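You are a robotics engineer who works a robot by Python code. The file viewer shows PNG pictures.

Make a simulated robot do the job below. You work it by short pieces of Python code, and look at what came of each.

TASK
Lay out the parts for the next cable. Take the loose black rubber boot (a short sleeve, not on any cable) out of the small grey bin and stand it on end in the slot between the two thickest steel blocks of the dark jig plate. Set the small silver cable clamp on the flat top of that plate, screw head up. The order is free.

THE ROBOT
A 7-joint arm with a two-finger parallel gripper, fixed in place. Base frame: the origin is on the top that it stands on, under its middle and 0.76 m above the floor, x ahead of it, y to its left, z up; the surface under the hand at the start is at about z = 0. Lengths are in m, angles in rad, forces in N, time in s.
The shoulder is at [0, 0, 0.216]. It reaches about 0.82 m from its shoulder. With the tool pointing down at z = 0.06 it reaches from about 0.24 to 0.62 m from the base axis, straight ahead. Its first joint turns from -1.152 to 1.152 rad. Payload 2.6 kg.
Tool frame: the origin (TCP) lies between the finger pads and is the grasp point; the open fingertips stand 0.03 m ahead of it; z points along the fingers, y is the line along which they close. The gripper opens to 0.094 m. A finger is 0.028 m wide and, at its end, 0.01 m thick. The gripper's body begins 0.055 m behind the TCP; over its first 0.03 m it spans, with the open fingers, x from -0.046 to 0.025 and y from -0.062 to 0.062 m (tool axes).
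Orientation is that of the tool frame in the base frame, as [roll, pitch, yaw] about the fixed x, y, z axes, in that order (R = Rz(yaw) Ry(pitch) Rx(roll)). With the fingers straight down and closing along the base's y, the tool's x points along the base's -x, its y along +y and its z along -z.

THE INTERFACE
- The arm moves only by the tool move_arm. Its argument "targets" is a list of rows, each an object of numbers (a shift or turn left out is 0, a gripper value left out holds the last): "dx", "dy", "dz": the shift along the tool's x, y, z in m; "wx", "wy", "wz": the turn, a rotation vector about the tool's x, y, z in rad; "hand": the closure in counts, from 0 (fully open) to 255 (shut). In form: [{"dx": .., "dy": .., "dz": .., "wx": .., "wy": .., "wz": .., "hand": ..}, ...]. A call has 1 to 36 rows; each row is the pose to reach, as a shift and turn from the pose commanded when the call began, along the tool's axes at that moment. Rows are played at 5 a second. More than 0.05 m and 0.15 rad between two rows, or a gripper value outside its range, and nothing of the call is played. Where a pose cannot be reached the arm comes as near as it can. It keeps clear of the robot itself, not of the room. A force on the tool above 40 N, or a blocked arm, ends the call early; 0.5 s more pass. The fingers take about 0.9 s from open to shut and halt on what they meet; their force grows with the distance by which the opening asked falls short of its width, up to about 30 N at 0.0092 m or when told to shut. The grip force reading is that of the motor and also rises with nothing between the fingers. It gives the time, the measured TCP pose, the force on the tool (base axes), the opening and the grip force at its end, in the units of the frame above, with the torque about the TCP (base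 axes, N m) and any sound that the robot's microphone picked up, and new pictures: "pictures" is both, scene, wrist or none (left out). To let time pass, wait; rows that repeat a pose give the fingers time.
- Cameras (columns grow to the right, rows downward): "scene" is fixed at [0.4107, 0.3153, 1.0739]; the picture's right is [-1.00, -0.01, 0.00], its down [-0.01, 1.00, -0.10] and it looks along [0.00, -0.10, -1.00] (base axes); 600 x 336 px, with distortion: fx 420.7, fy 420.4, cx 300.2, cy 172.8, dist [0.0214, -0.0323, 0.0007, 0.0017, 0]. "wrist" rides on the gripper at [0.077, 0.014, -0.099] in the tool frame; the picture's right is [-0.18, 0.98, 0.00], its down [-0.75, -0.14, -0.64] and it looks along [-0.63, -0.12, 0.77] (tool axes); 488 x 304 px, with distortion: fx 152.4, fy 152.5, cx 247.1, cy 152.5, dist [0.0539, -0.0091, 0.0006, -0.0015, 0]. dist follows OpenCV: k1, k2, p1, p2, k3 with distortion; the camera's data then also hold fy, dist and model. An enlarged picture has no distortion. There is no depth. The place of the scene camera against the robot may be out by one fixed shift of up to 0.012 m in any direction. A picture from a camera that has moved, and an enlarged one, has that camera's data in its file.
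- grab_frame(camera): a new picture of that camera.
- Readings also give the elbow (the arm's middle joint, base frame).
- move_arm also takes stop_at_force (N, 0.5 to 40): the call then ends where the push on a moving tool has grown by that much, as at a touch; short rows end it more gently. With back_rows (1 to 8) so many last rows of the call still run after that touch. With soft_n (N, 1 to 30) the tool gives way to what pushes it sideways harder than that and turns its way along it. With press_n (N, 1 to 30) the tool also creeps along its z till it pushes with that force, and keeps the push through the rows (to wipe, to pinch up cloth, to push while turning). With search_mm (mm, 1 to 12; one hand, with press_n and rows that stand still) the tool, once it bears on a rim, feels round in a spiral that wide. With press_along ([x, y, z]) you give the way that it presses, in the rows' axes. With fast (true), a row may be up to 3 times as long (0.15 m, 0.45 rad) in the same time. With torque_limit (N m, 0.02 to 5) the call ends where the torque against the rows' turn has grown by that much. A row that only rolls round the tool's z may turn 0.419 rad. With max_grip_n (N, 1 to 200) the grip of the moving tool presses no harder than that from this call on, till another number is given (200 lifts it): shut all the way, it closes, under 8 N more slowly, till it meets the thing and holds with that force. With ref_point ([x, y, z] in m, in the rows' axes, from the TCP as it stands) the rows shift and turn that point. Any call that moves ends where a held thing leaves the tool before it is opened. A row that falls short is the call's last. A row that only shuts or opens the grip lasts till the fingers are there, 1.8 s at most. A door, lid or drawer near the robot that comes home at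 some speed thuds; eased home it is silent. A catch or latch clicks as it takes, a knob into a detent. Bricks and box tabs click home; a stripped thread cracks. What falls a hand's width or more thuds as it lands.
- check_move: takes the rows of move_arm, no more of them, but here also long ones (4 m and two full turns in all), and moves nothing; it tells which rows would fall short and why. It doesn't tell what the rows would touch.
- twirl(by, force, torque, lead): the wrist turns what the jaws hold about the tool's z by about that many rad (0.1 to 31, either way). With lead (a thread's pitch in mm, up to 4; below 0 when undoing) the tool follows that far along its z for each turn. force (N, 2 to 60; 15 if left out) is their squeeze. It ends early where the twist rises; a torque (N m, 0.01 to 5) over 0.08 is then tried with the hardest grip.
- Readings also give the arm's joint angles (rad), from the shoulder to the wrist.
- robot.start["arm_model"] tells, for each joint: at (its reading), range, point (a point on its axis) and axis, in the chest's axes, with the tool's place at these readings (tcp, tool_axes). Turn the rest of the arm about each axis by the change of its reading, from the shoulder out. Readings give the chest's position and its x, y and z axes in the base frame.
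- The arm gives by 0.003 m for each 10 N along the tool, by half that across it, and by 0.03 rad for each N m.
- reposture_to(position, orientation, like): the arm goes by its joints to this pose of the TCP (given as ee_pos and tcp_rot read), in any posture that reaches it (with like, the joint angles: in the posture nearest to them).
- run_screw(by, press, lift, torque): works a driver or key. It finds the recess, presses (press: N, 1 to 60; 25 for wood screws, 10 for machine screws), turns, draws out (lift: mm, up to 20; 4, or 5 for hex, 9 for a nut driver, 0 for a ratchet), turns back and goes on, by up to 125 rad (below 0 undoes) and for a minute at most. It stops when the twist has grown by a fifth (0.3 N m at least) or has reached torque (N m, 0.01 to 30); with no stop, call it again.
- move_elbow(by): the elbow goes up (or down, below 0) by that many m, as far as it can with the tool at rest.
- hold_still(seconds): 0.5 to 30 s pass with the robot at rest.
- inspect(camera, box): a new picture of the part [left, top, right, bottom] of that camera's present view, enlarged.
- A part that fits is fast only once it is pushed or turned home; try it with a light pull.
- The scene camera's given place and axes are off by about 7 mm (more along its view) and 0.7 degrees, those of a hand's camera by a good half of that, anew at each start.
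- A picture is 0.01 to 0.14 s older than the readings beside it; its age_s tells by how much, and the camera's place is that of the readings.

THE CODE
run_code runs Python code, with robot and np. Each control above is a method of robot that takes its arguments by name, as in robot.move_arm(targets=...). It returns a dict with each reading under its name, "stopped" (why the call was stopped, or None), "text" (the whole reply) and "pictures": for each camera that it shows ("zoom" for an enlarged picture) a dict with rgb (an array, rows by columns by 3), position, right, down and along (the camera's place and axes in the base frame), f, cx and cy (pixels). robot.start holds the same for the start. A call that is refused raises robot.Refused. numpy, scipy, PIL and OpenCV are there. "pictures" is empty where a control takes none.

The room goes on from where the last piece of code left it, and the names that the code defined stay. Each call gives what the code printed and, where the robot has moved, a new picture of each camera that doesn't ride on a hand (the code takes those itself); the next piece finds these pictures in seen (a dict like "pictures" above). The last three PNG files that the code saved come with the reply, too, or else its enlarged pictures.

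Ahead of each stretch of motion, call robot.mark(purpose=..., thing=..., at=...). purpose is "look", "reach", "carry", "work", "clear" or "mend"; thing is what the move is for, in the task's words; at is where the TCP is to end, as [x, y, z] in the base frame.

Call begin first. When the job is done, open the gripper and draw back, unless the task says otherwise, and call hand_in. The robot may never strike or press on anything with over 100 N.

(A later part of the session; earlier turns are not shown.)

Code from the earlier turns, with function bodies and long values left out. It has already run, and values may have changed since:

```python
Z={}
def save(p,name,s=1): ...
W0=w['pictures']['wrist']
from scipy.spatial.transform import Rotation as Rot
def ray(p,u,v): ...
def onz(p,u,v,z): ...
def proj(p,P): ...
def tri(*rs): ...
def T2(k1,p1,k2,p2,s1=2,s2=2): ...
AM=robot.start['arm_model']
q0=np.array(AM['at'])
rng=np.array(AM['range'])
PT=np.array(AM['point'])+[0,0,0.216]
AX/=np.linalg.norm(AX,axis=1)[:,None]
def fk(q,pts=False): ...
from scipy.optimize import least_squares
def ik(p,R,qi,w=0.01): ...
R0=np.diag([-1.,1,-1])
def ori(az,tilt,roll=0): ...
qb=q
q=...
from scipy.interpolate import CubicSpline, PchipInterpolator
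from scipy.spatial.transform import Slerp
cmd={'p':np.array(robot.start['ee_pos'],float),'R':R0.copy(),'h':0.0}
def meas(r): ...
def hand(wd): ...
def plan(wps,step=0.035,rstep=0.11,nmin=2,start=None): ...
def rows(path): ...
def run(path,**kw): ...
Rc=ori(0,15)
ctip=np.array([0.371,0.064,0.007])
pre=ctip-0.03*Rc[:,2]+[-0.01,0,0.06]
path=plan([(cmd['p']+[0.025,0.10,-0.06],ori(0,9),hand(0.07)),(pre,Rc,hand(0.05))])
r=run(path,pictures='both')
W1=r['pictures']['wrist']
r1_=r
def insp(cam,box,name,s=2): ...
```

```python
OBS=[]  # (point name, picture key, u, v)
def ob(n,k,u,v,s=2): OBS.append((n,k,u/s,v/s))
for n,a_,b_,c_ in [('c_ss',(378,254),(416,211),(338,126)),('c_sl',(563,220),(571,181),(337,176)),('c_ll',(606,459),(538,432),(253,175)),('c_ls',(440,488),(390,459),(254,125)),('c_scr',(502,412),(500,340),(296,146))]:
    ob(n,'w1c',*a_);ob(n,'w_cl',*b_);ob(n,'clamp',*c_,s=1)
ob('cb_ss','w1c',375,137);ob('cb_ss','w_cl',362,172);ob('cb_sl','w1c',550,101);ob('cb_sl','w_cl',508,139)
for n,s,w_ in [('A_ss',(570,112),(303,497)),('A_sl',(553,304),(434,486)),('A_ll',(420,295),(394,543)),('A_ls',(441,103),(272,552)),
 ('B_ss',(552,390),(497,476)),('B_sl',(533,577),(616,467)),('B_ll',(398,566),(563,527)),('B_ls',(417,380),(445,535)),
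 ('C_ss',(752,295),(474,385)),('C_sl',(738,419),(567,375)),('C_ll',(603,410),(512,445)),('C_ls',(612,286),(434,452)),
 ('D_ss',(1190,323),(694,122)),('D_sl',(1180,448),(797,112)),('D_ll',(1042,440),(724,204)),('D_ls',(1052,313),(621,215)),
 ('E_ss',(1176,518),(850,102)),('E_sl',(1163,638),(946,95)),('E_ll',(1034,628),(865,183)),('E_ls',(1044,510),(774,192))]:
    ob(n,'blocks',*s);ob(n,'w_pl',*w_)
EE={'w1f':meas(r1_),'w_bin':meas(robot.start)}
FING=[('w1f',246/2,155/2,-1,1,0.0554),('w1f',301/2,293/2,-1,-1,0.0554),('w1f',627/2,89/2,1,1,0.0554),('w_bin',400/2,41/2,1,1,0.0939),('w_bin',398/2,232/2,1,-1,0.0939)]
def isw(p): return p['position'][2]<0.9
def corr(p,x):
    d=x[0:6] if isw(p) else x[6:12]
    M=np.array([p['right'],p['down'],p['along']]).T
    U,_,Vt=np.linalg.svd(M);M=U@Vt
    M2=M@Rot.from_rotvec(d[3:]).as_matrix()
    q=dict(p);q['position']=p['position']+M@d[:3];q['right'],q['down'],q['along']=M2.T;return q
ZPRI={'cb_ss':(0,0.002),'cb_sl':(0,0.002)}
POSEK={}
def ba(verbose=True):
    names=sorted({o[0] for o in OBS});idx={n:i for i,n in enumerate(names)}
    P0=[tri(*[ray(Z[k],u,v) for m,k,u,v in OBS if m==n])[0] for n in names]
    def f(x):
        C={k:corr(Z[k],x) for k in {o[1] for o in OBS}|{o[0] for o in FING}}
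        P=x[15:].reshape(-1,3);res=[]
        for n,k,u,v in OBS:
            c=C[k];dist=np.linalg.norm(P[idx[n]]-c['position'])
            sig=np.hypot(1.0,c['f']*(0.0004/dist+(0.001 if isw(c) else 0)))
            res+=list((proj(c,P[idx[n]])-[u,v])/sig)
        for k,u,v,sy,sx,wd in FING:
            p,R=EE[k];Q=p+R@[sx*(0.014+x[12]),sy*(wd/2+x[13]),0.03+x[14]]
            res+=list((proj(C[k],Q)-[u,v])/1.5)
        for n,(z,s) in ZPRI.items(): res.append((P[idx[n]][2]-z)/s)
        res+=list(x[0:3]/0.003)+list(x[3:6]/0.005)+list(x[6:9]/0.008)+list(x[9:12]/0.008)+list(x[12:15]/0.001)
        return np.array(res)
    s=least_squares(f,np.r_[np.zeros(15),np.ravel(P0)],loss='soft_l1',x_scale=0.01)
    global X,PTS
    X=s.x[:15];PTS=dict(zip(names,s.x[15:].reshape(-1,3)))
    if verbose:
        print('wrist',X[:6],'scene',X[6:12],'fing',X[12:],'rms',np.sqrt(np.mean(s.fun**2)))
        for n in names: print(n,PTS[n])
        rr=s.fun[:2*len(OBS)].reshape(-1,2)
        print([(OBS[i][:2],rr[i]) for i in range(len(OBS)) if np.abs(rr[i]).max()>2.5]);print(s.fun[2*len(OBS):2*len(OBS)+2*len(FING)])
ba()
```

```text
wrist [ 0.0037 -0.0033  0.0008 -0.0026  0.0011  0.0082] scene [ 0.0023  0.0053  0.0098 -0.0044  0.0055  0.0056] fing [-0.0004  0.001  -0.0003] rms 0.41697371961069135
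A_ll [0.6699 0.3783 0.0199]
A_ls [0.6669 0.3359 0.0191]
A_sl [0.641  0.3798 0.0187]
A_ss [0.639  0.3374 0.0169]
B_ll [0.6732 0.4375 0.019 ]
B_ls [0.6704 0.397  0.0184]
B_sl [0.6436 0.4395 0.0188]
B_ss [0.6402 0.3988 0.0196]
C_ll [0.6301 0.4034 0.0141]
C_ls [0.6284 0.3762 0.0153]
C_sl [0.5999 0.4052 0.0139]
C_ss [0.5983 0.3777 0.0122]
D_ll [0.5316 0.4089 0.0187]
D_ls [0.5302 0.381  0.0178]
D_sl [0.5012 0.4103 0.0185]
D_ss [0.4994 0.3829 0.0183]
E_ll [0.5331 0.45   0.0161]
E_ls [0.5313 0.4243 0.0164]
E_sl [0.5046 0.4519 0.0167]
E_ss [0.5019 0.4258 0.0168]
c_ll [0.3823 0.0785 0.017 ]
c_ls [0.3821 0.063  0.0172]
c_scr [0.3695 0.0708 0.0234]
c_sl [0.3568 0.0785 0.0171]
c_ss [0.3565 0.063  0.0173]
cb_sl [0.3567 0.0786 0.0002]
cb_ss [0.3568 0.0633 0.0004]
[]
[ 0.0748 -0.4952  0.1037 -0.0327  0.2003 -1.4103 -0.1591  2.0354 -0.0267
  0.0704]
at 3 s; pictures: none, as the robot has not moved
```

```python
ctip=np.array([0.3705,0.0703,0.0075]);cg=ctip-0.03*Rc[:,2]
robot.mark(purpose='reach',thing='small silver cable clamp',at=cg.tolist())
path=plan([(cg+[-0.003,0,0.025],Rc,hand(0.042)),(cg,Rc,hand(0.036))],step=0.02)
r=run(path)
if not r['stopped']:
    r=run([(cg,Rc,255)],max_grip_n=20,pictures='wrist');rg=r
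    save(r['pictures']['wrist'],'w2.png',2.5);insp('wrist',[200,90,300,160],'w2c')
```

```text
t: 4.4
ee_pos: [0.3626, 0.07, 0.0349]
tcp_rot: [-3.14, 0.26, -3.139]
force: [0.4, -0.6, 0.0]
torque: [0.03, -0.01, 0.0]
grip_width: 0.0356
grip_force: 0.1
joint angles: [-0.152, 0.41, 0.079, 2.246, -0.445, 0.286, 0.497]
elbow: [0.1467, 0.0236, 0.4874]
joints allow a turn about the tool's z of: [4.014, -4.014]
chest position: [0.0005, -0.0003, 0.216]
chest axes: [[1.0, 0.0, 0.0], [0.0, 1.0, 0.0], [0.0, 0.0, 1.0]]
err [-0.0001 -0.0003 -0.0016] [-0.0015  0.0018  0.0022]
t: 6.2
ee_pos: [0.3627, 0.0699, 0.035]
tcp_rot: [-3.139, 0.263, -3.14]
force: [-0.4, 0.1, -0.5]
mean force: [-0.1, -0.11, 0.28]
torque: [0.0, 0.01, 0.01]
grip_width: 0.0
grip_force: 9.4
joint angles: [-0.152, 0.41, 0.079, 2.246, -0.445, 0.286, 0.497]
elbow: [0.1467, 0.0236, 0.4874]
joints allow a turn about the tool's z of: [4.014, -4.014]
chest position: [0.0005, -0.0003, 0.216]
chest axes: [[1.0, 0.0, 0.0], [0.0, 1.0, 0.0], [0.0, 0.0, 1.0]]
err [-0.     -0.0004 -0.0015] [-0.0025 -0.0012  0.0009]
w2c {'position': array([0.2605, 0.0839, 0.1104]), 'f': 676.3, 'cx': 231.0, 'cy': 274.9, 'rgb': (308, 488, 3), 'ee': None}
at 6 s; pictures: scene, w2.png, w2c.png
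```

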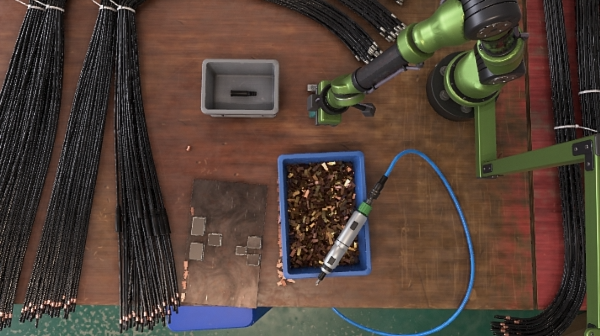

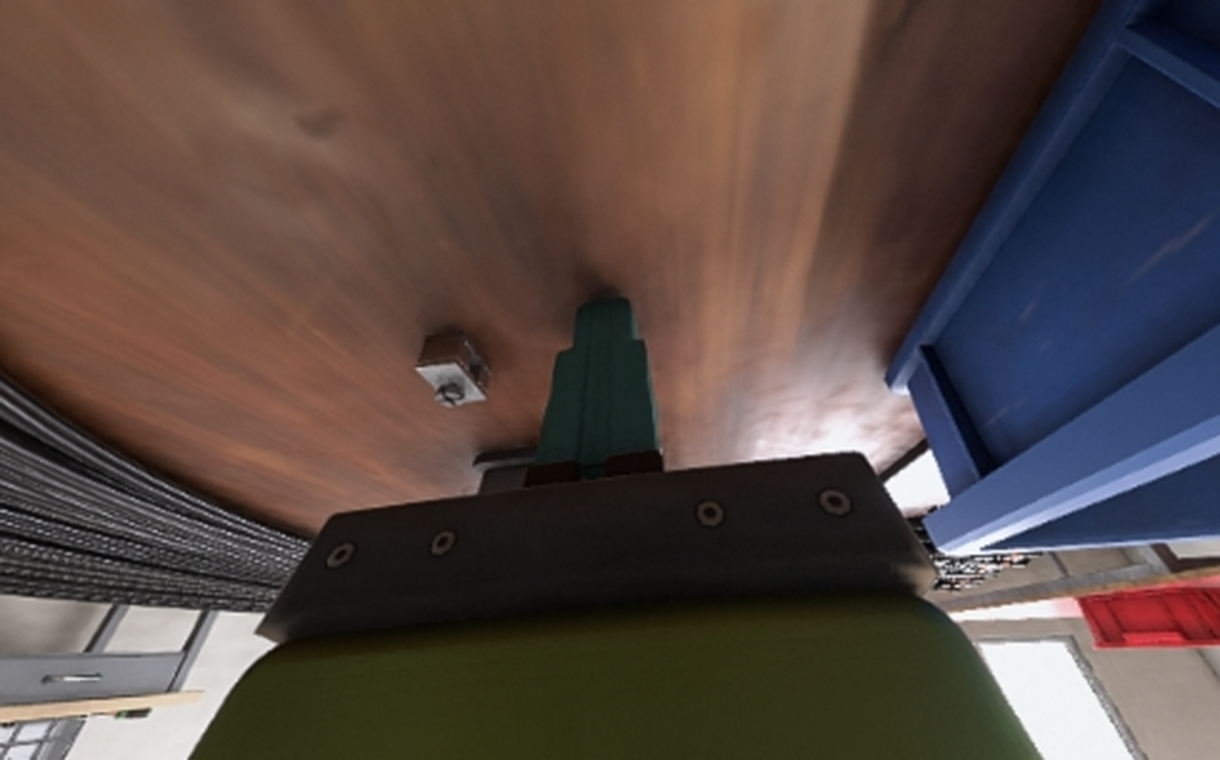

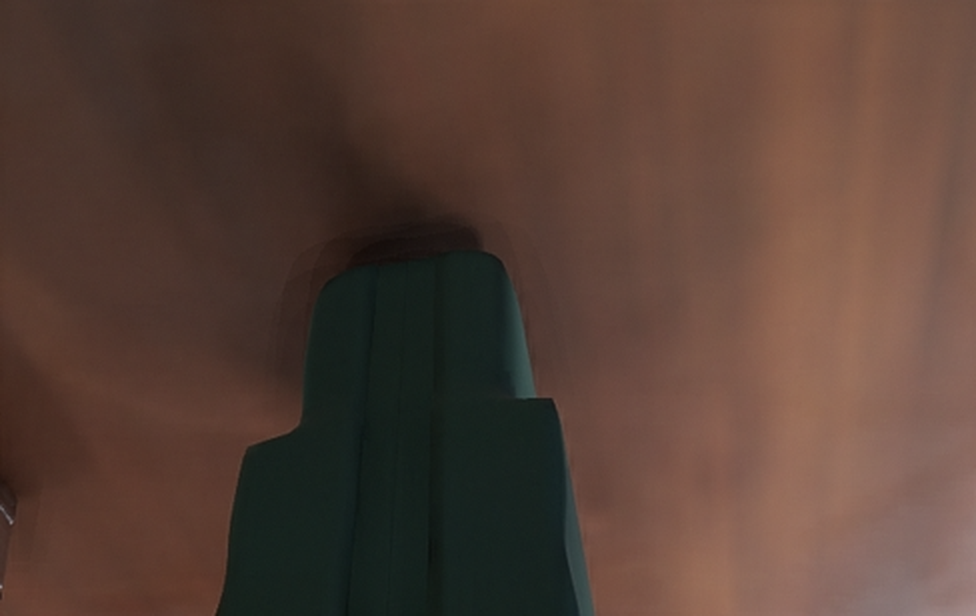

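```python
insp('wrist',[155,122,207,172],'w2d');insp('scene',[280,70,360,135],'s2d')
print(rg['text']);print(rg.keys())
for k in range(len(path)): print(path[k][0],path[k][2])
print(rows(path))
```

```text
w2d {'position': array([0.2605, 0.0839, 0.1104]), 'f': 946.1, 'cx': 647.8, 'cy': 188.0, 'rgb': (308, 488, 3), 'ee': None}
s2d {'position': array([0.4107, 0.3153, 1.0739]), 'f': 2148.1, 'cx': 199.1, 'cy': 524.8, 'rgb': (332, 600, 3), 'ee': None}
t: 6.2
ee_pos: [0.3627, 0.0699, 0.035]
tcp_rot: [-3.139, 0.263, -3.14]
force: [-0.4, 0.1, -0.5]
mean force: [-0.1, -0.11, 0.28]
torque: [0.0, 0.01, 0.01]
grip_width: 0.0
grip_force: 9.4
joint angles: [-0.152, 0.41, 0.079, 2.246, -0.445, 0.286, 0.497]
elbow: [0.1467, 0.0236, 0.4874]
joints allow a turn about the tool's z of: [4.014, -4.014]
chest position: [0.0005, -0.0003, 0.216]
chest axes: [[1.0, 0.0, 0.0], [0.0, 1.0, 0.0], [0.0, 0.0, 1.0]]
dict_keys(['stopped', 'text', 't', 'ee_pos', 'tcp_rot', 'force', 'mean force', 'torque', 'grip_width', 'grip_force', 'joint angles', 'elbow', "joints allow a turn about the tool's z of", 'chest position', 'chest axes', 'pictures'])
[0.3543 0.0654 0.0911] 122.44691526350101
[0.3565 0.068  0.0807] 129.0580862688755
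[0.359  0.0701 0.0666] 137.87298094270818
[0.361  0.0703 0.0524] 147.03887882889367
[0.3622 0.0703 0.0416] 154.0626606718627
[0.3627 0.0703 0.0365] 157.3404255319149
[{'dx': -0.00602035520831186, 'dy': -0.004908818025247369, 'dz': -0.05497475963622503, 'wx': 0.0, 'wy': 0.0, 'wz': 0.0, 'hand': 122}, {'dx': -0.005397586622130192, 'dy': -0.0022845036794618134, 'dz': -0.04432486487293634, 'wx': 0.0, 'wy': 0.0, 'wz': 0.0, 'hand': 129}, {'dx': -0.004148608284395764, 'dy': -0.0001842624211254723, 'dz': -0.030084804878651873, 'wx': 0.0, 'wy': 0.0, 'wz': 0.0, 'hand': 138}, {'dx': -0.0024160376825860396, 'dy': 0.0, 'dz': -0.01580390854051873, 'wx': 0.0, 'wy': 0.0, 'wz': 0.0, 'hand': 147}, {'dx': -0.0008307781498677393, 'dy': 0.0, 'dz': -0.005035291459528837, 'wx': 0.0, 'wy': 0.0, 'wz': 0.0, 'hand': 154}, {'dx': 0.0, 'dy': 0.0, 'dz': 0.0, 'wx': 0.0, 'wy': 0.0, 'wz': 0.0, 'hand': 157}]
at 6 s; pictures: w2d.png, s2d.png
```

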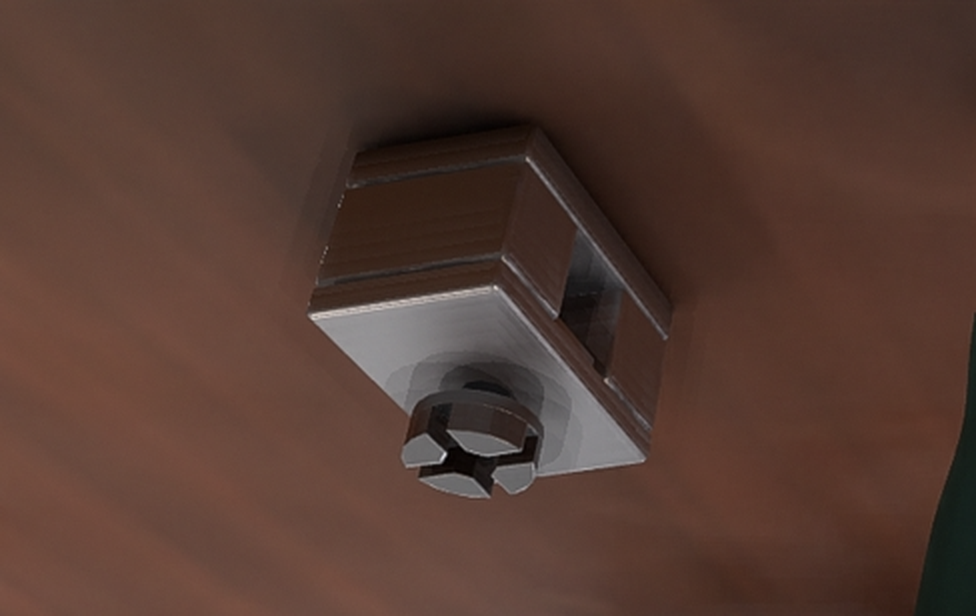

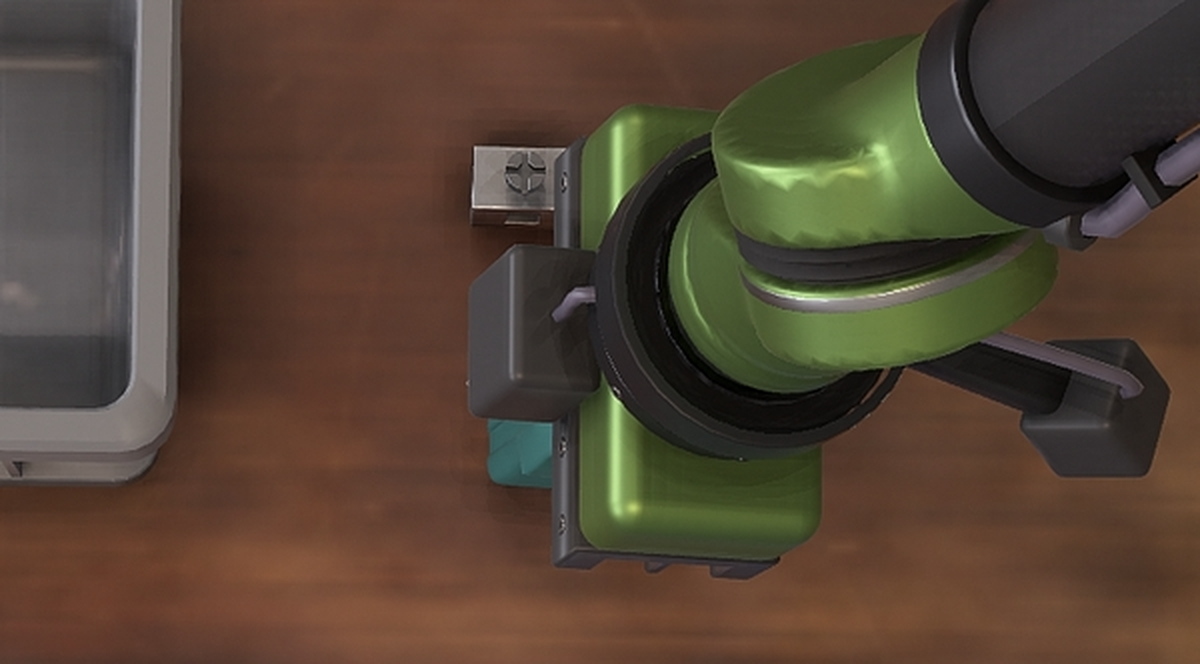

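```python
def CC(k): return corr(Z[k],X)
for u,v in[(308,317),(496,287),(645,460)]: print(onz(CC('w2d'),u/2,v/2,0.0171))
print('scr',onz(CC('w2d'),470/2,465/2,0.0234),onz(CC('s2d'),525/2,171/2,0.0234),tri(ray(CC('w2d'),470/2,465/2),ray(CC('s2d'),525/2,171/2)))
print(onz(CC('s2d'),473/2,146/2,0.0171),onz(CC('s2d'),472/2,209/2,0.0171))
s=robot.grab_frame(camera='scene')['pictures']['scene']
dd=np.abs(s['rgb'].astype(float)-Z['s0']['rgb'].astype(float)).max(2)
save(np.clip(dd*4,0,255),'diff.png',2)
```

```text
[ 0.3606 -0.0022  0.0171]
[0.3607 0.0131 0.0171]
[0.3856 0.0129 0.0171]
scr [0.374  0.0048 0.0234] [0.3746 0.0044 0.0234] (array([0.3746, 0.0043, 0.0229]), [np.float64(2.49169716971779e-05), np.float64(2.4916971697173906e-05)])
[ 0.3874 -0.0038  0.0171] [0.3876 0.0123 0.0171]
at 6 s; pictures: diff.png
```

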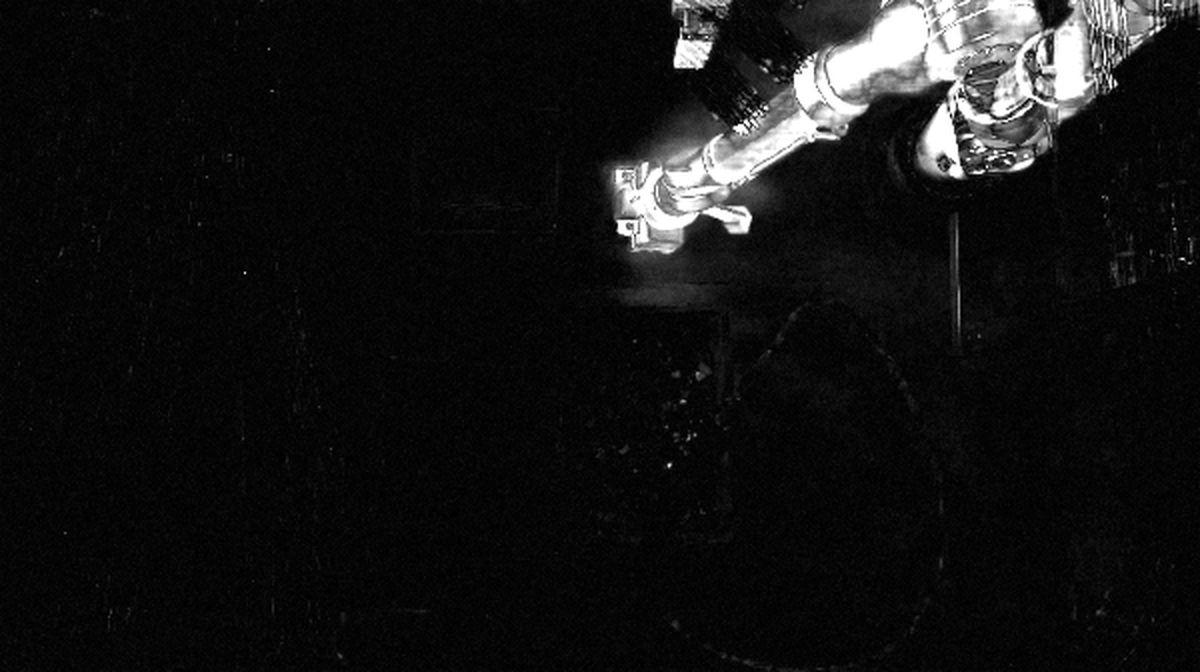

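```python
ctip=np.array([0.3752,0.0047,0.008]);cg2=ctip-0.03*Rc[:,2]
robot.mark(purpose='mend',thing='small silver cable clamp',at=cg2.tolist())
path=plan([(cg+[0,-0.006,0.028],Rc,hand(0.045)),((cg+cg2)/2+[0,0,0.046],Rc,hand(0.046)),(cg2+[-0.001,0.001,0.034],Rc,hand(0.046)),(cg2,Rc,hand(0.046))],step=0.017)
r=run(path,pictures='wrist');save(r['pictures']['wrist'],'w3.png',2);insp('wrist',[200,90,300,160],'w3c');r3_=r
```

```text
t: 8.6
ee_pos: [0.3664, 0.0041, 0.0366]
tcp_rot: [-3.139, 0.263, -3.14]
force: [0.6, 0.3, -0.5]
torque: [0.02, 0.01, 0.01]
grip_width: 0.045
grip_force: 0.1
joint angles: [0.11, 0.405, 0.138, 2.258, -0.326, 0.264, 0.188]
elbow: [0.1465, -0.0117, 0.49]
joints allow a turn about the tool's z of: [4.363, -3.84]
chest position: [0.0005, -0.0003, 0.216]
chest axes: [[1.0, 0.0, 0.0], [0.0, 1.0, 0.0], [0.0, 0.0, 1.0]]
err [-0.001  -0.0006 -0.0004] [-0.0025 -0.0012  0.0009]
w3c {'position': array([0.2673, 0.0188, 0.112 ]), 'f': 676.3, 'cx': 231.0, 'cy': 274.9, 'rgb': (308, 488, 3), 'ee': None}
at 9 s; pictures: scene, w3.png, w3c.png
```

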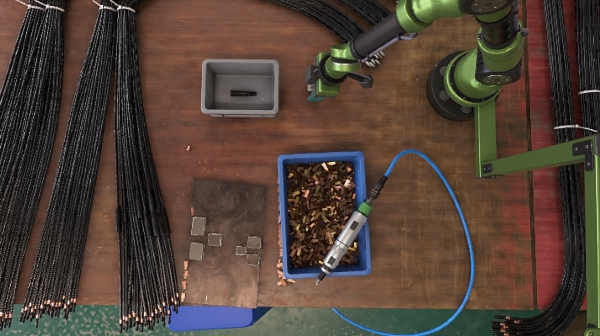

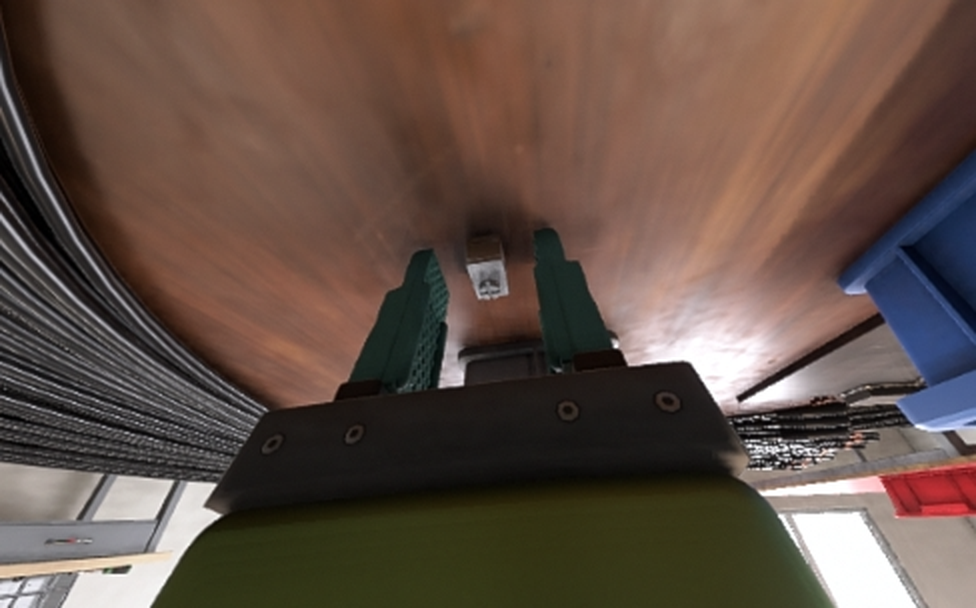

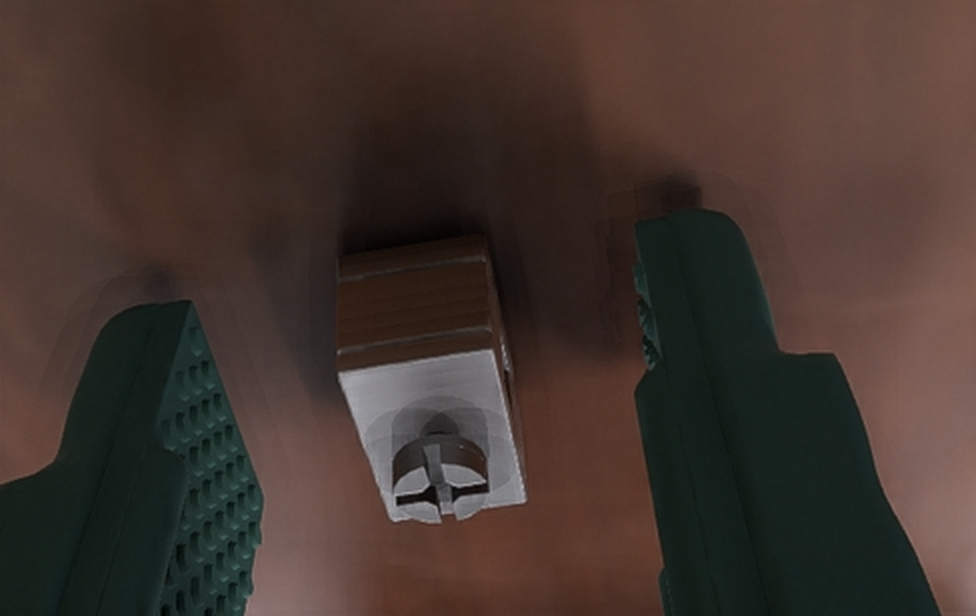

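```python
robot.mark(purpose='reach',thing='small silver cable clamp',at=cg2.tolist())
r=run([(cg2,Rc,255)],max_grip_n=20);rg=r
insp('wrist',[200,90,300,160],'w4c');
```

```text
t: 10.4
ee_pos: [0.3668, 0.0046, 0.0361]
tcp_rot: [-3.139, 0.263, -3.14]
force: [0.6, 0.0, -1.0]
mean force: [0.07, 0.21, 0.16]
torque: [0.01, 0.0, 0.04]
grip_width: 0.0157
grip_force: 17.8
joint angles: [0.112, 0.403, 0.14, 2.258, -0.326, 0.265, 0.187]
elbow: [0.1494, -0.0121, 0.4882]
joints allow a turn about the tool's z of: [4.363, -3.84]
chest position: [0.0005, -0.0003, 0.216]
chest axes: [[1.0, 0.0, 0.0], [0.0, 1.0, 0.0], [0.0, 0.0, 1.0]]
err [-0.0006 -0.0001 -0.0009] [-0.0025 -0.0012  0.0009]
w4c {'position': array([0.2667, 0.0194, 0.1119]), 'f': 676.3, 'cx': 231.0, 'cy': 274.9, 'rgb': (308, 488, 3), 'ee': None}
at 10 s; pictures: scene, w4c.png
```

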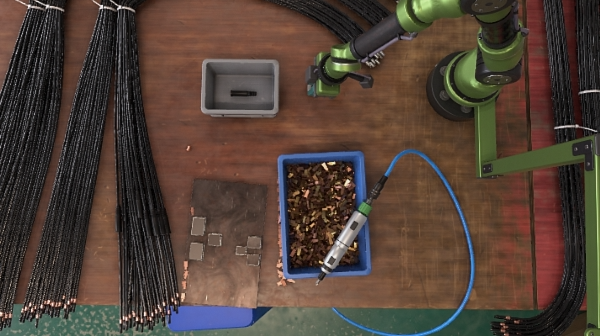

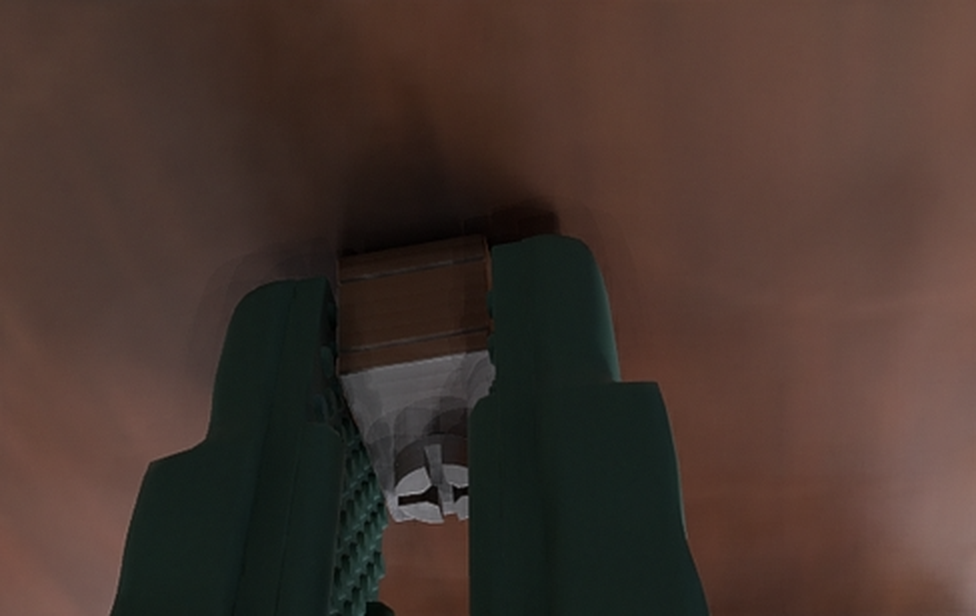

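```python
Rp=ori(26,15)
off=Rc.T@(np.array([0.3743,0.0047,0])-meas(rg)[0])  # clamp's foot in the tool frame
cplace=np.array([0.582,0.287,0.007])-Rp@off
hov=cplace+[0,0,0.045]
path=plan([(cg2+[0.004,0.008,0.06],ori(1,15),255),(np.array([0.41,0.07,0.155]),ori(8,15),255),(np.array([0.51,0.2,0.155]),ori(20,15),255),(hov,Rp,255)],step=0.036)
print(cplace,len(path),robot.check_move(targets=rows(path))['text'])
robot.mark(purpose='carry',thing='small silver cable clamp',at=cplace.tolist())
r=run(path,pictures='wrist');r5_=r;Z['w5']=r['pictures']['wrist'];save(Z['w5'],'w5.png',2.5)
```

```text
[0.5753 0.2836 0.0431] 15 every row is in reach
t: 13.9
ee_pos: [0.5761, 0.2842, 0.0876]
tcp_rot: [-3.14, 0.26, -2.685]
force: [-0.2, -0.2, 0.1]
torque: [-0.03, -0.02, 0.01]
grip_width: 0.0156
grip_force: 18.0
joint angles: [-0.335, 1.087, 0.33, 0.785, -0.679, 1.23, -0.206]
elbow: [0.2675, 0.1033, 0.3363]
joints allow a turn about the tool's z of: [3.491, -2.793]
chest position: [0.0005, -0.0003, 0.216]
chest axes: [[1.0, 0.0, 0.0], [0.0, 1.0, 0.0], [0.0, 0.0, 1.0]]
err [ 0.0008  0.0006 -0.0005] [-0.0022  0.0009  0.0024]
at 14 s; pictures: scene, w5.png
```

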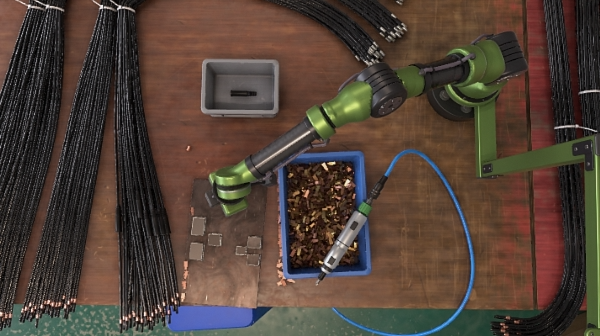

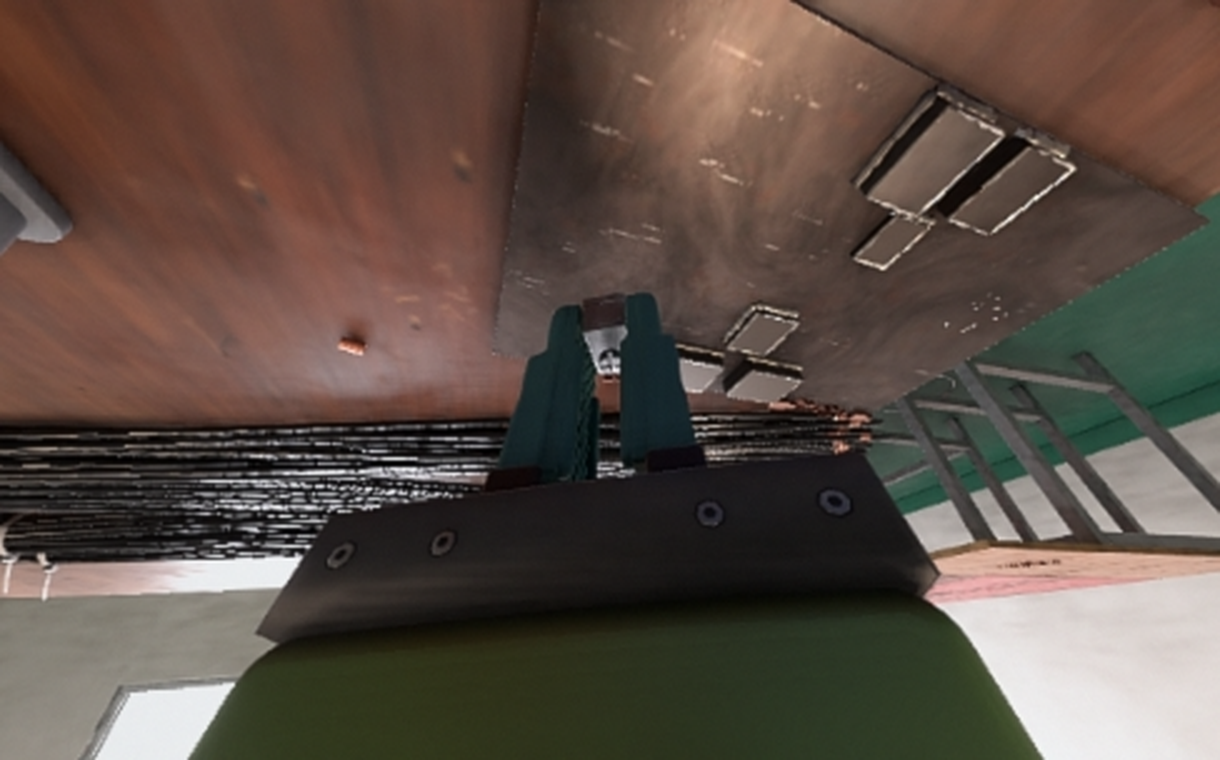

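```python
insp('wrist',[265,115,335,168],'w5a',2.5);insp('wrist',[335,28,440,112],'w5b',2.5);insp('scene',[175,208,240,268],'s5a');
```

```text
w5a {'position': array([0.4783, 0.2536, 0.1638]), 'f': 890.0, 'cx': -61.2, 'cy': 217.9, 'rgb': (308, 488, 3), 'ee': None}
w5b {'position': array([0.4783, 0.2536, 0.1638]), 'f': 577.7, 'cx': -263.4, 'cy': 453.6, 'rgb': (308, 488, 3), 'ee': None}
s5a {'position': array([0.4107, 0.3153, 1.0739]), 'f': 2328.7, 'cx': 812.9, 'cy': -194.9, 'rgb': (332, 600, 3), 'ee': None}
at 14 s; pictures: w5a.png, w5b.png, s5a.png
```

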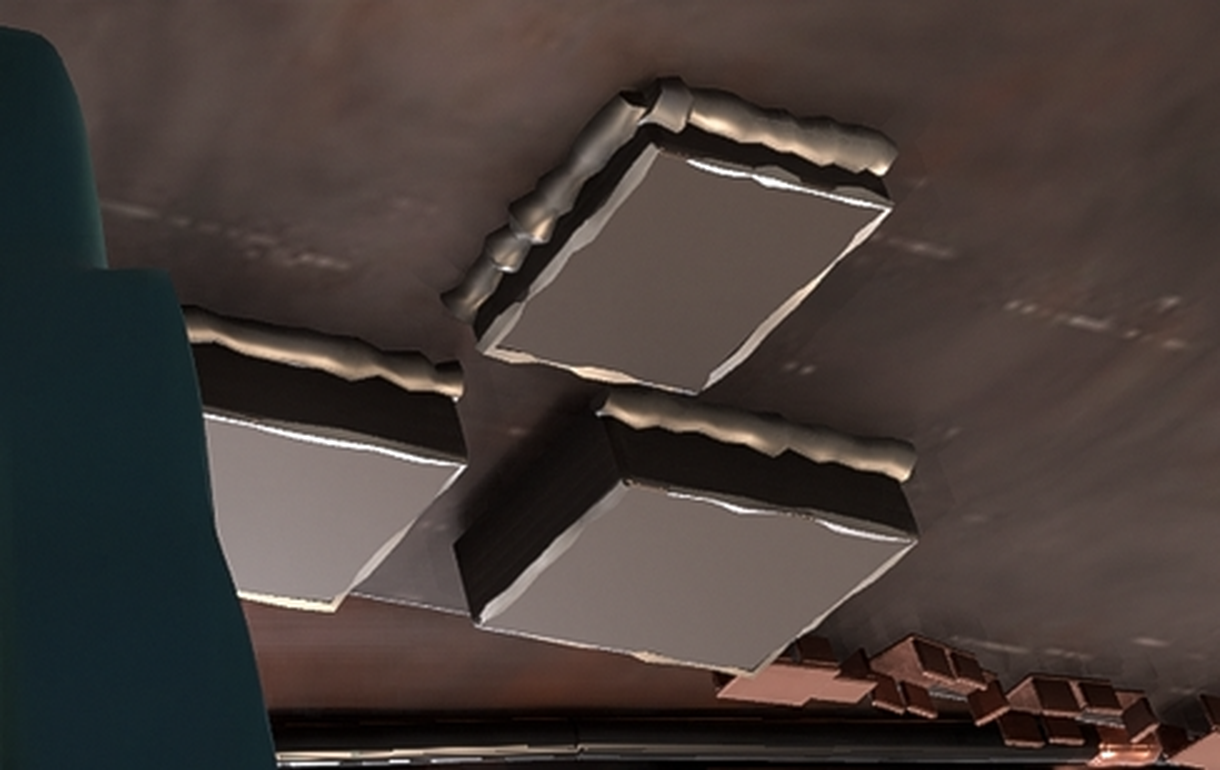

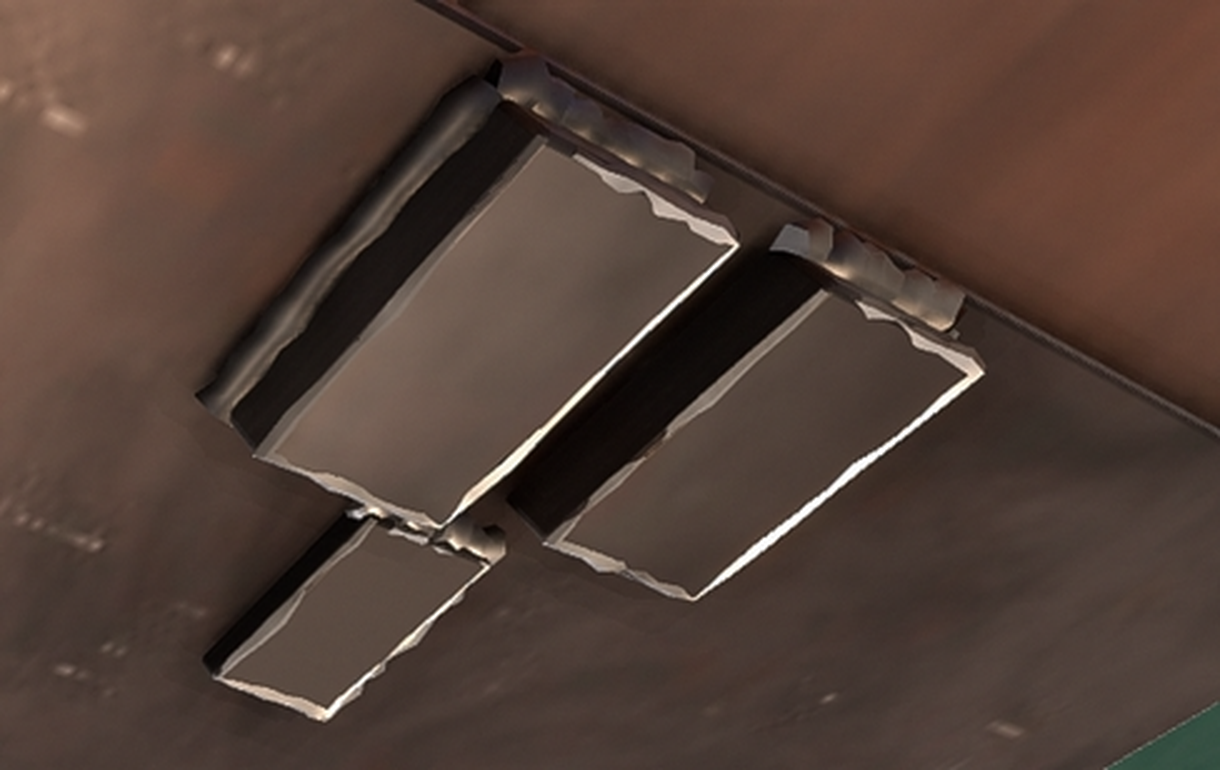

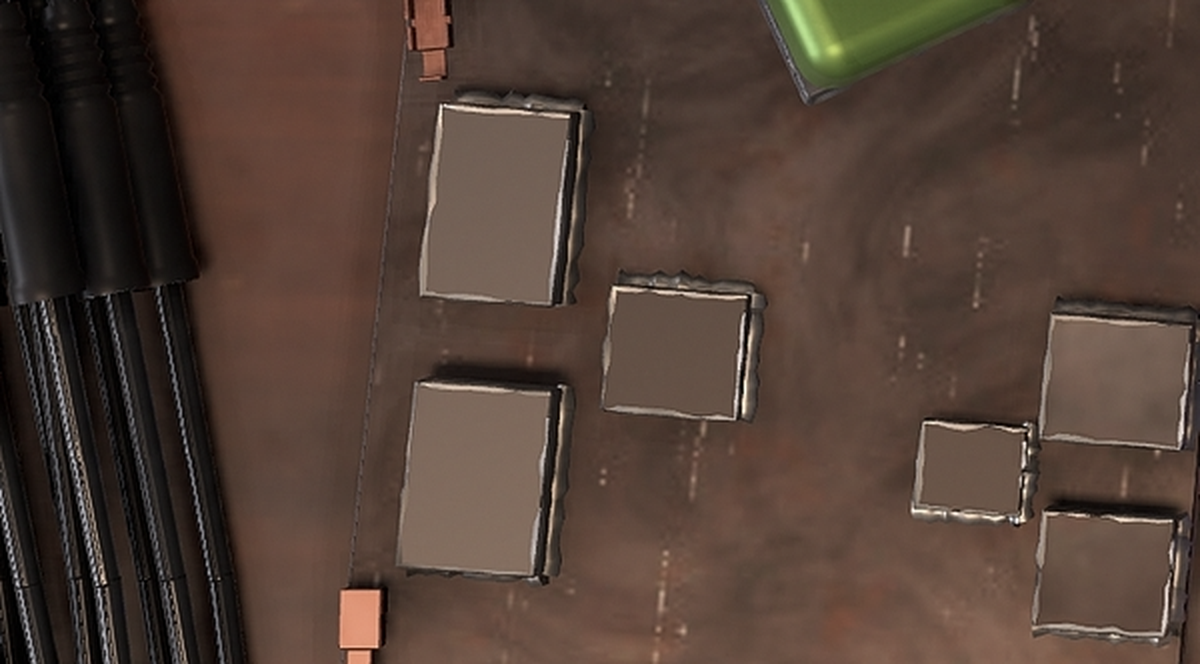

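```python
for n,u,v in[('A_sl',465,464),('A_ll',335,610),('B_ss',622,481),('B_sl',917,540),('B_ll',754,675),('B_ls',475,623),('C_ss',652,143),('C_sl',892,207),('C_ll',701,394),('C_ls',477,350)]: ob(n,'w5a',u,v,2.5)
for n,u,v in[('D_ss',541,136),('D_sl',740,244),('D_ll',441,530),('D_ls',255,456),('E_ss',822,287),('E_sl',986,372),('E_ll',695,601),('E_ls',543,543)]: ob(n,'w5b',u,v,2.5)
ba()
def foot(n,k,u,v,s):
    o,d=ray(CC(k),u/s,v/s);P,e=tri((o,d),(PTS[n],np.array([0,0,1.])));return P,PTS[n][2]-P[2],e[0]
print('B',foot('B_ls','w5a',454,545,2.5));print('E',foot('E_ls','w5b',505,498,2.5));print('D',foot('D_ls','w5b',212,408,2.5))
```

```text
wrist [ 0.0035 -0.0032  0.0007 -0.0021  0.0021  0.0061] scene [ 0.0045  0.0039  0.0156 -0.0048  0.0045  0.0031] fing [-0.0004  0.0011 -0.0004] rms 0.45397037242360083
A_ll [0.6666 0.3771 0.0207]
A_ls [0.6637 0.3348 0.0202]
A_sl [0.6378 0.3784 0.0202]
A_ss [0.636  0.3363 0.018 ]
B_ll [0.6696 0.4359 0.0204]
B_ls [0.667  0.3957 0.0196]
B_sl [0.6402 0.4378 0.0201]
B_ss [0.6371 0.3973 0.0205]
C_ll [0.627  0.4019 0.0154]
C_ls [0.6255 0.3747 0.0157]
C_sl [0.597  0.4035 0.0155]
C_ss [0.5954 0.3762 0.0145]
D_ll [0.5294 0.407  0.0198]
D_ls [0.5278 0.3793 0.0193]
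D_sl [0.4987 0.4084 0.0201]
D_ss [0.4967 0.3812 0.0198]
E_ll [0.5303 0.448  0.0176]
E_ls [0.5288 0.4224 0.0176]
E_sl [0.5016 0.4497 0.0182]
E_ss [0.4998 0.4239 0.0176]
c_ll [0.3815 0.0784 0.0177]
c_ls [0.3814 0.063  0.0178]
c_scr [0.3689 0.0707 0.024 ]
c_sl [0.3562 0.0783 0.0177]
c_ss [0.356  0.0629 0.0179]
cb_sl [0.3562 0.0785 0.0006]
cb_ss [0.3564 0.0632 0.0008]
[]
[ 0.1867 -0.6511  0.0554 -0.209   0.3262 -1.2758 -0.0822  2.3204 -0.0971
  0.2355]
B (array([0.6669, 0.3957, 0.0083]), np.float64(0.011380830532674075), np.float64(7.578303852227863e-05))
E (array([0.5287, 0.4224, 0.0086]), np.float64(0.009051795190060257), np.float64(6.483522778673592e-05))
D (array([0.528 , 0.3792, 0.0091]), np.float64(0.010182744722476433), np.float64(0.0002508099131908365))
at 14 s; pictures: none, as the robot has not moved
```

```python
robot.mark(purpose='carry',thing='small silver cable clamp',at=cplace.tolist())
pz=lambda z:np.r_[cplace[:2],z]
r=run([(pz(z),Rp,255) for z in(0.080,0.066,0.055,0.050)])
r=run([(pz(z),Rp,255) for z in np.arange(0.048,0.0405,-0.0015)],stop_at_force=3,pictures='wrist');r6_=r
print(r['stopped']);insp('wrist',[200,90,300,160],'w6c');
```

```text
t: 14.9
ee_pos: [0.5748, 0.2832, 0.0476]
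tcp_rot: [-3.14, 0.26, -2.685]
force: [0.4, -0.4, -0.5]
torque: [0.01, 0.01, 0.0]
grip_width: 0.0156
grip_force: 18.2
joint angles: [-0.33, 1.134, 0.326, 0.82, -0.665, 1.133, -0.161]
elbow: [0.272, 0.1002, 0.3211]
joints allow a turn about the tool's z of: [3.665, -2.967]
chest position: [0.0005, -0.0003, 0.216]
chest axes: [[1.0, 0.0, 0.0], [0.0, 1.0, 0.0], [0.0, 0.0, 1.0]]
err [-0.0005 -0.0004 -0.0024] [-0.0022  0.0009  0.0024]
t: 16.6
ee_pos: [0.5748, 0.2848, 0.0441]
tcp_rot: [-3.14, 0.26, -2.685]
force: [-0.7, -0.9, -0.2]
torque: [-0.03, -0.03, -0.03]
grip_width: 0.0156
grip_force: 18.0
joint angles: [-0.33, 1.141, 0.326, 0.826, -0.661, 1.119, -0.154]
elbow: [0.2735, 0.1043, 0.3202]
joints allow a turn about the tool's z of: [3.665, -2.967]
chest position: [0.0005, -0.0003, 0.216]
chest axes: [[1.0, 0.0, 0.0], [0.0, 1.0, 0.0], [0.0, 0.0, 1.0]]
stopped in row 5: the force on the tool changed by as much as was asked; the commanded pose now lies on the row's line, as far along as the tool got
err [-0.0005  0.0012  0.0021] [-0.0022  0.0009  0.0024]
stopped in row 5: the force on the tool changed by as much as was asked; the commanded pose now lies on the row's line, as far along as the tool got
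w6c {'position': array([0.4777, 0.2525, 0.1195]), 'f': 676.3, 'cx': 231.0, 'cy': 274.9, 'rgb': (308, 488, 3), 'ee': None}
at 17 s; pictures: scene, w6c.png
```

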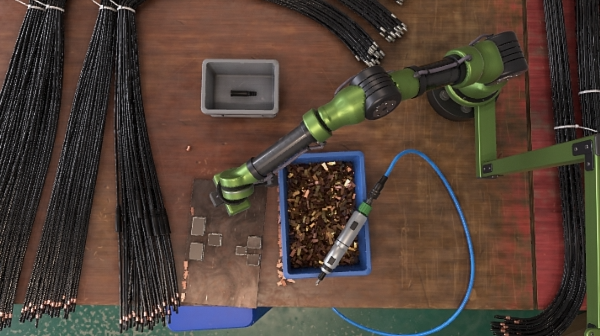

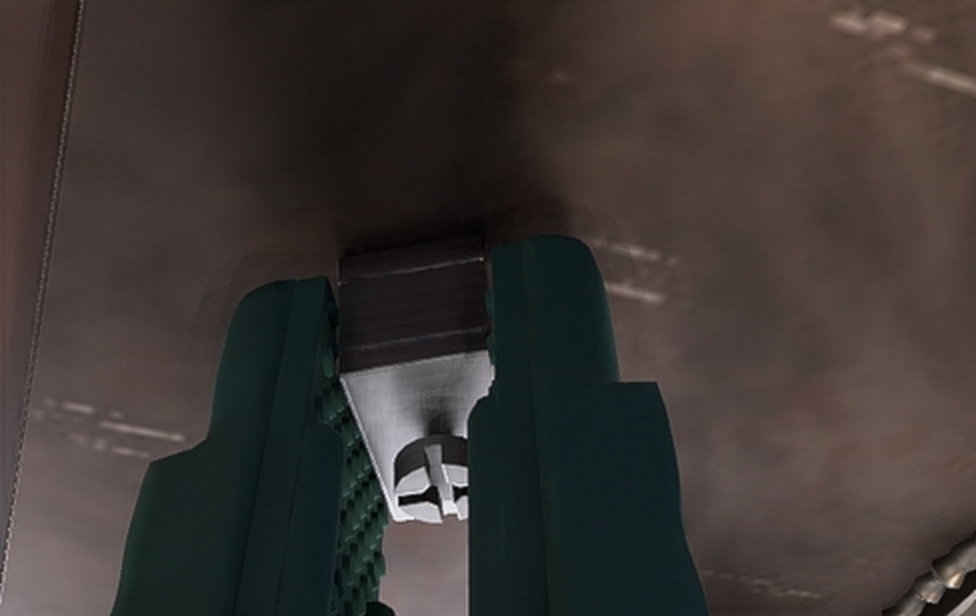

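```python
def plane(k,a_,b_,s):
    o,d1=ray(CC(k),a_[0]/s,a_[1]/s);_,d2=ray(CC(k),b_[0]/s,b_[1]/s);n=np.cross(d1,d2);return o,n/np.linalg.norm(n)
def hit(k,pt,s,pl):
    o,d=ray(CC(k),pt[0]/s,pt[1]/s);return o+d*((pl[0]-o)@pl[1])/(d@pl[1])
pl=plane('bin',(175,71),(430,73),1)
print('-y inner edge',hit('w_bin',(299,285),2,pl),hit('w_bin',(316,545),2,pl))
pl=plane('bin',(445,90),(441,255),1)
print('near inner edge',hit('w_bin',(320,253),2,pl),hit('w_bin',(395,243),2,pl),hit('w1f',(275,550),2,pl),hit('w1f',(555,518),2,pl))
print('rim',[onz(CC('bin'),u,v,0.075) for u,v in[(143,57),(462,60),(458,289),(138,286),(160,72),(445,74),(441,270),(154,266)]])
insp('scene',[215,75,275,110],'boot2')
print('boot',onz(CC('boot2'),323/2,346/2,0.011),onz(CC('boot2'),820/2,355/2,0.011),onz(CC('boot2'),648/2,350/2,0.011))
print(tri(ray(CC('boot2'),326/2,346/2),ray(CC('w_bin'),418/2,362/2)))
print('diam',np.linalg.norm(onz(CC('boot2'),340/2,286/2,0.011)-onz(CC('boot2'),340/2,406/2,0.011)),np.linalg.norm(onz(CC('boot2'),500/2,293/2,0.011)-onz(CC('boot2'),500/2,403/2,0.011)))
# body outline in the tool frame from the wrist picture
p5,R5=meas(r5_)
for u,v in[(332,514),(862,452),(257,632),(940,575)]:
    o,d=ray(CC('w5'),u/2.5,v/2.5);o=R5.T@(o-p5);d=R5.T@d;print(o+d*(0.025-o[0])/d[0])
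```

```text
-y inner edge [ 0.476  -0.0372  0.077 ] [ 0.6126 -0.0366  0.0766]
near inner edge [ 0.4668 -0.0293  0.0735] [ 0.4669 -0.0052  0.0742] [ 0.4669 -0.0005  0.0747] [0.4673 0.0702 0.0751]
rim [array([ 0.6417, -0.0452,  0.075 ]), array([ 0.4572, -0.0459,  0.075 ]), array([0.4573, 0.089 , 0.075 ]), array([0.6401, 0.0895, 0.075 ]), array([ 0.6316, -0.0364,  0.075 ]), array([ 0.4669, -0.0374,  0.075 ]), array([0.4672, 0.078 , 0.075 ]), array([0.6313, 0.0778, 0.075 ])]
boot2 {'position': array([0.4107, 0.3153, 1.0739]), 'f': 3987.2, 'cx': 823.2, 'cy': 927.2, 'rgb': (332, 600, 3), 'ee': None}
boot [0.5826 0.0202 0.011 ] [0.516  0.0206 0.011 ] [0.539  0.0202 0.011 ]
(array([0.5821, 0.0203, 0.0096]), [np.float64(0.0005599818508349264), np.float64(0.0005599818508349786)])
diam 0.01644694217601577 0.015076612284126252
[ 0.025  -0.0446 -0.057 ]
[ 0.025   0.0486 -0.0574]
[ 0.025  -0.0443 -0.0756]
[ 0.025   0.0484 -0.0759]
at 17 s; pictures: boot2.png
```

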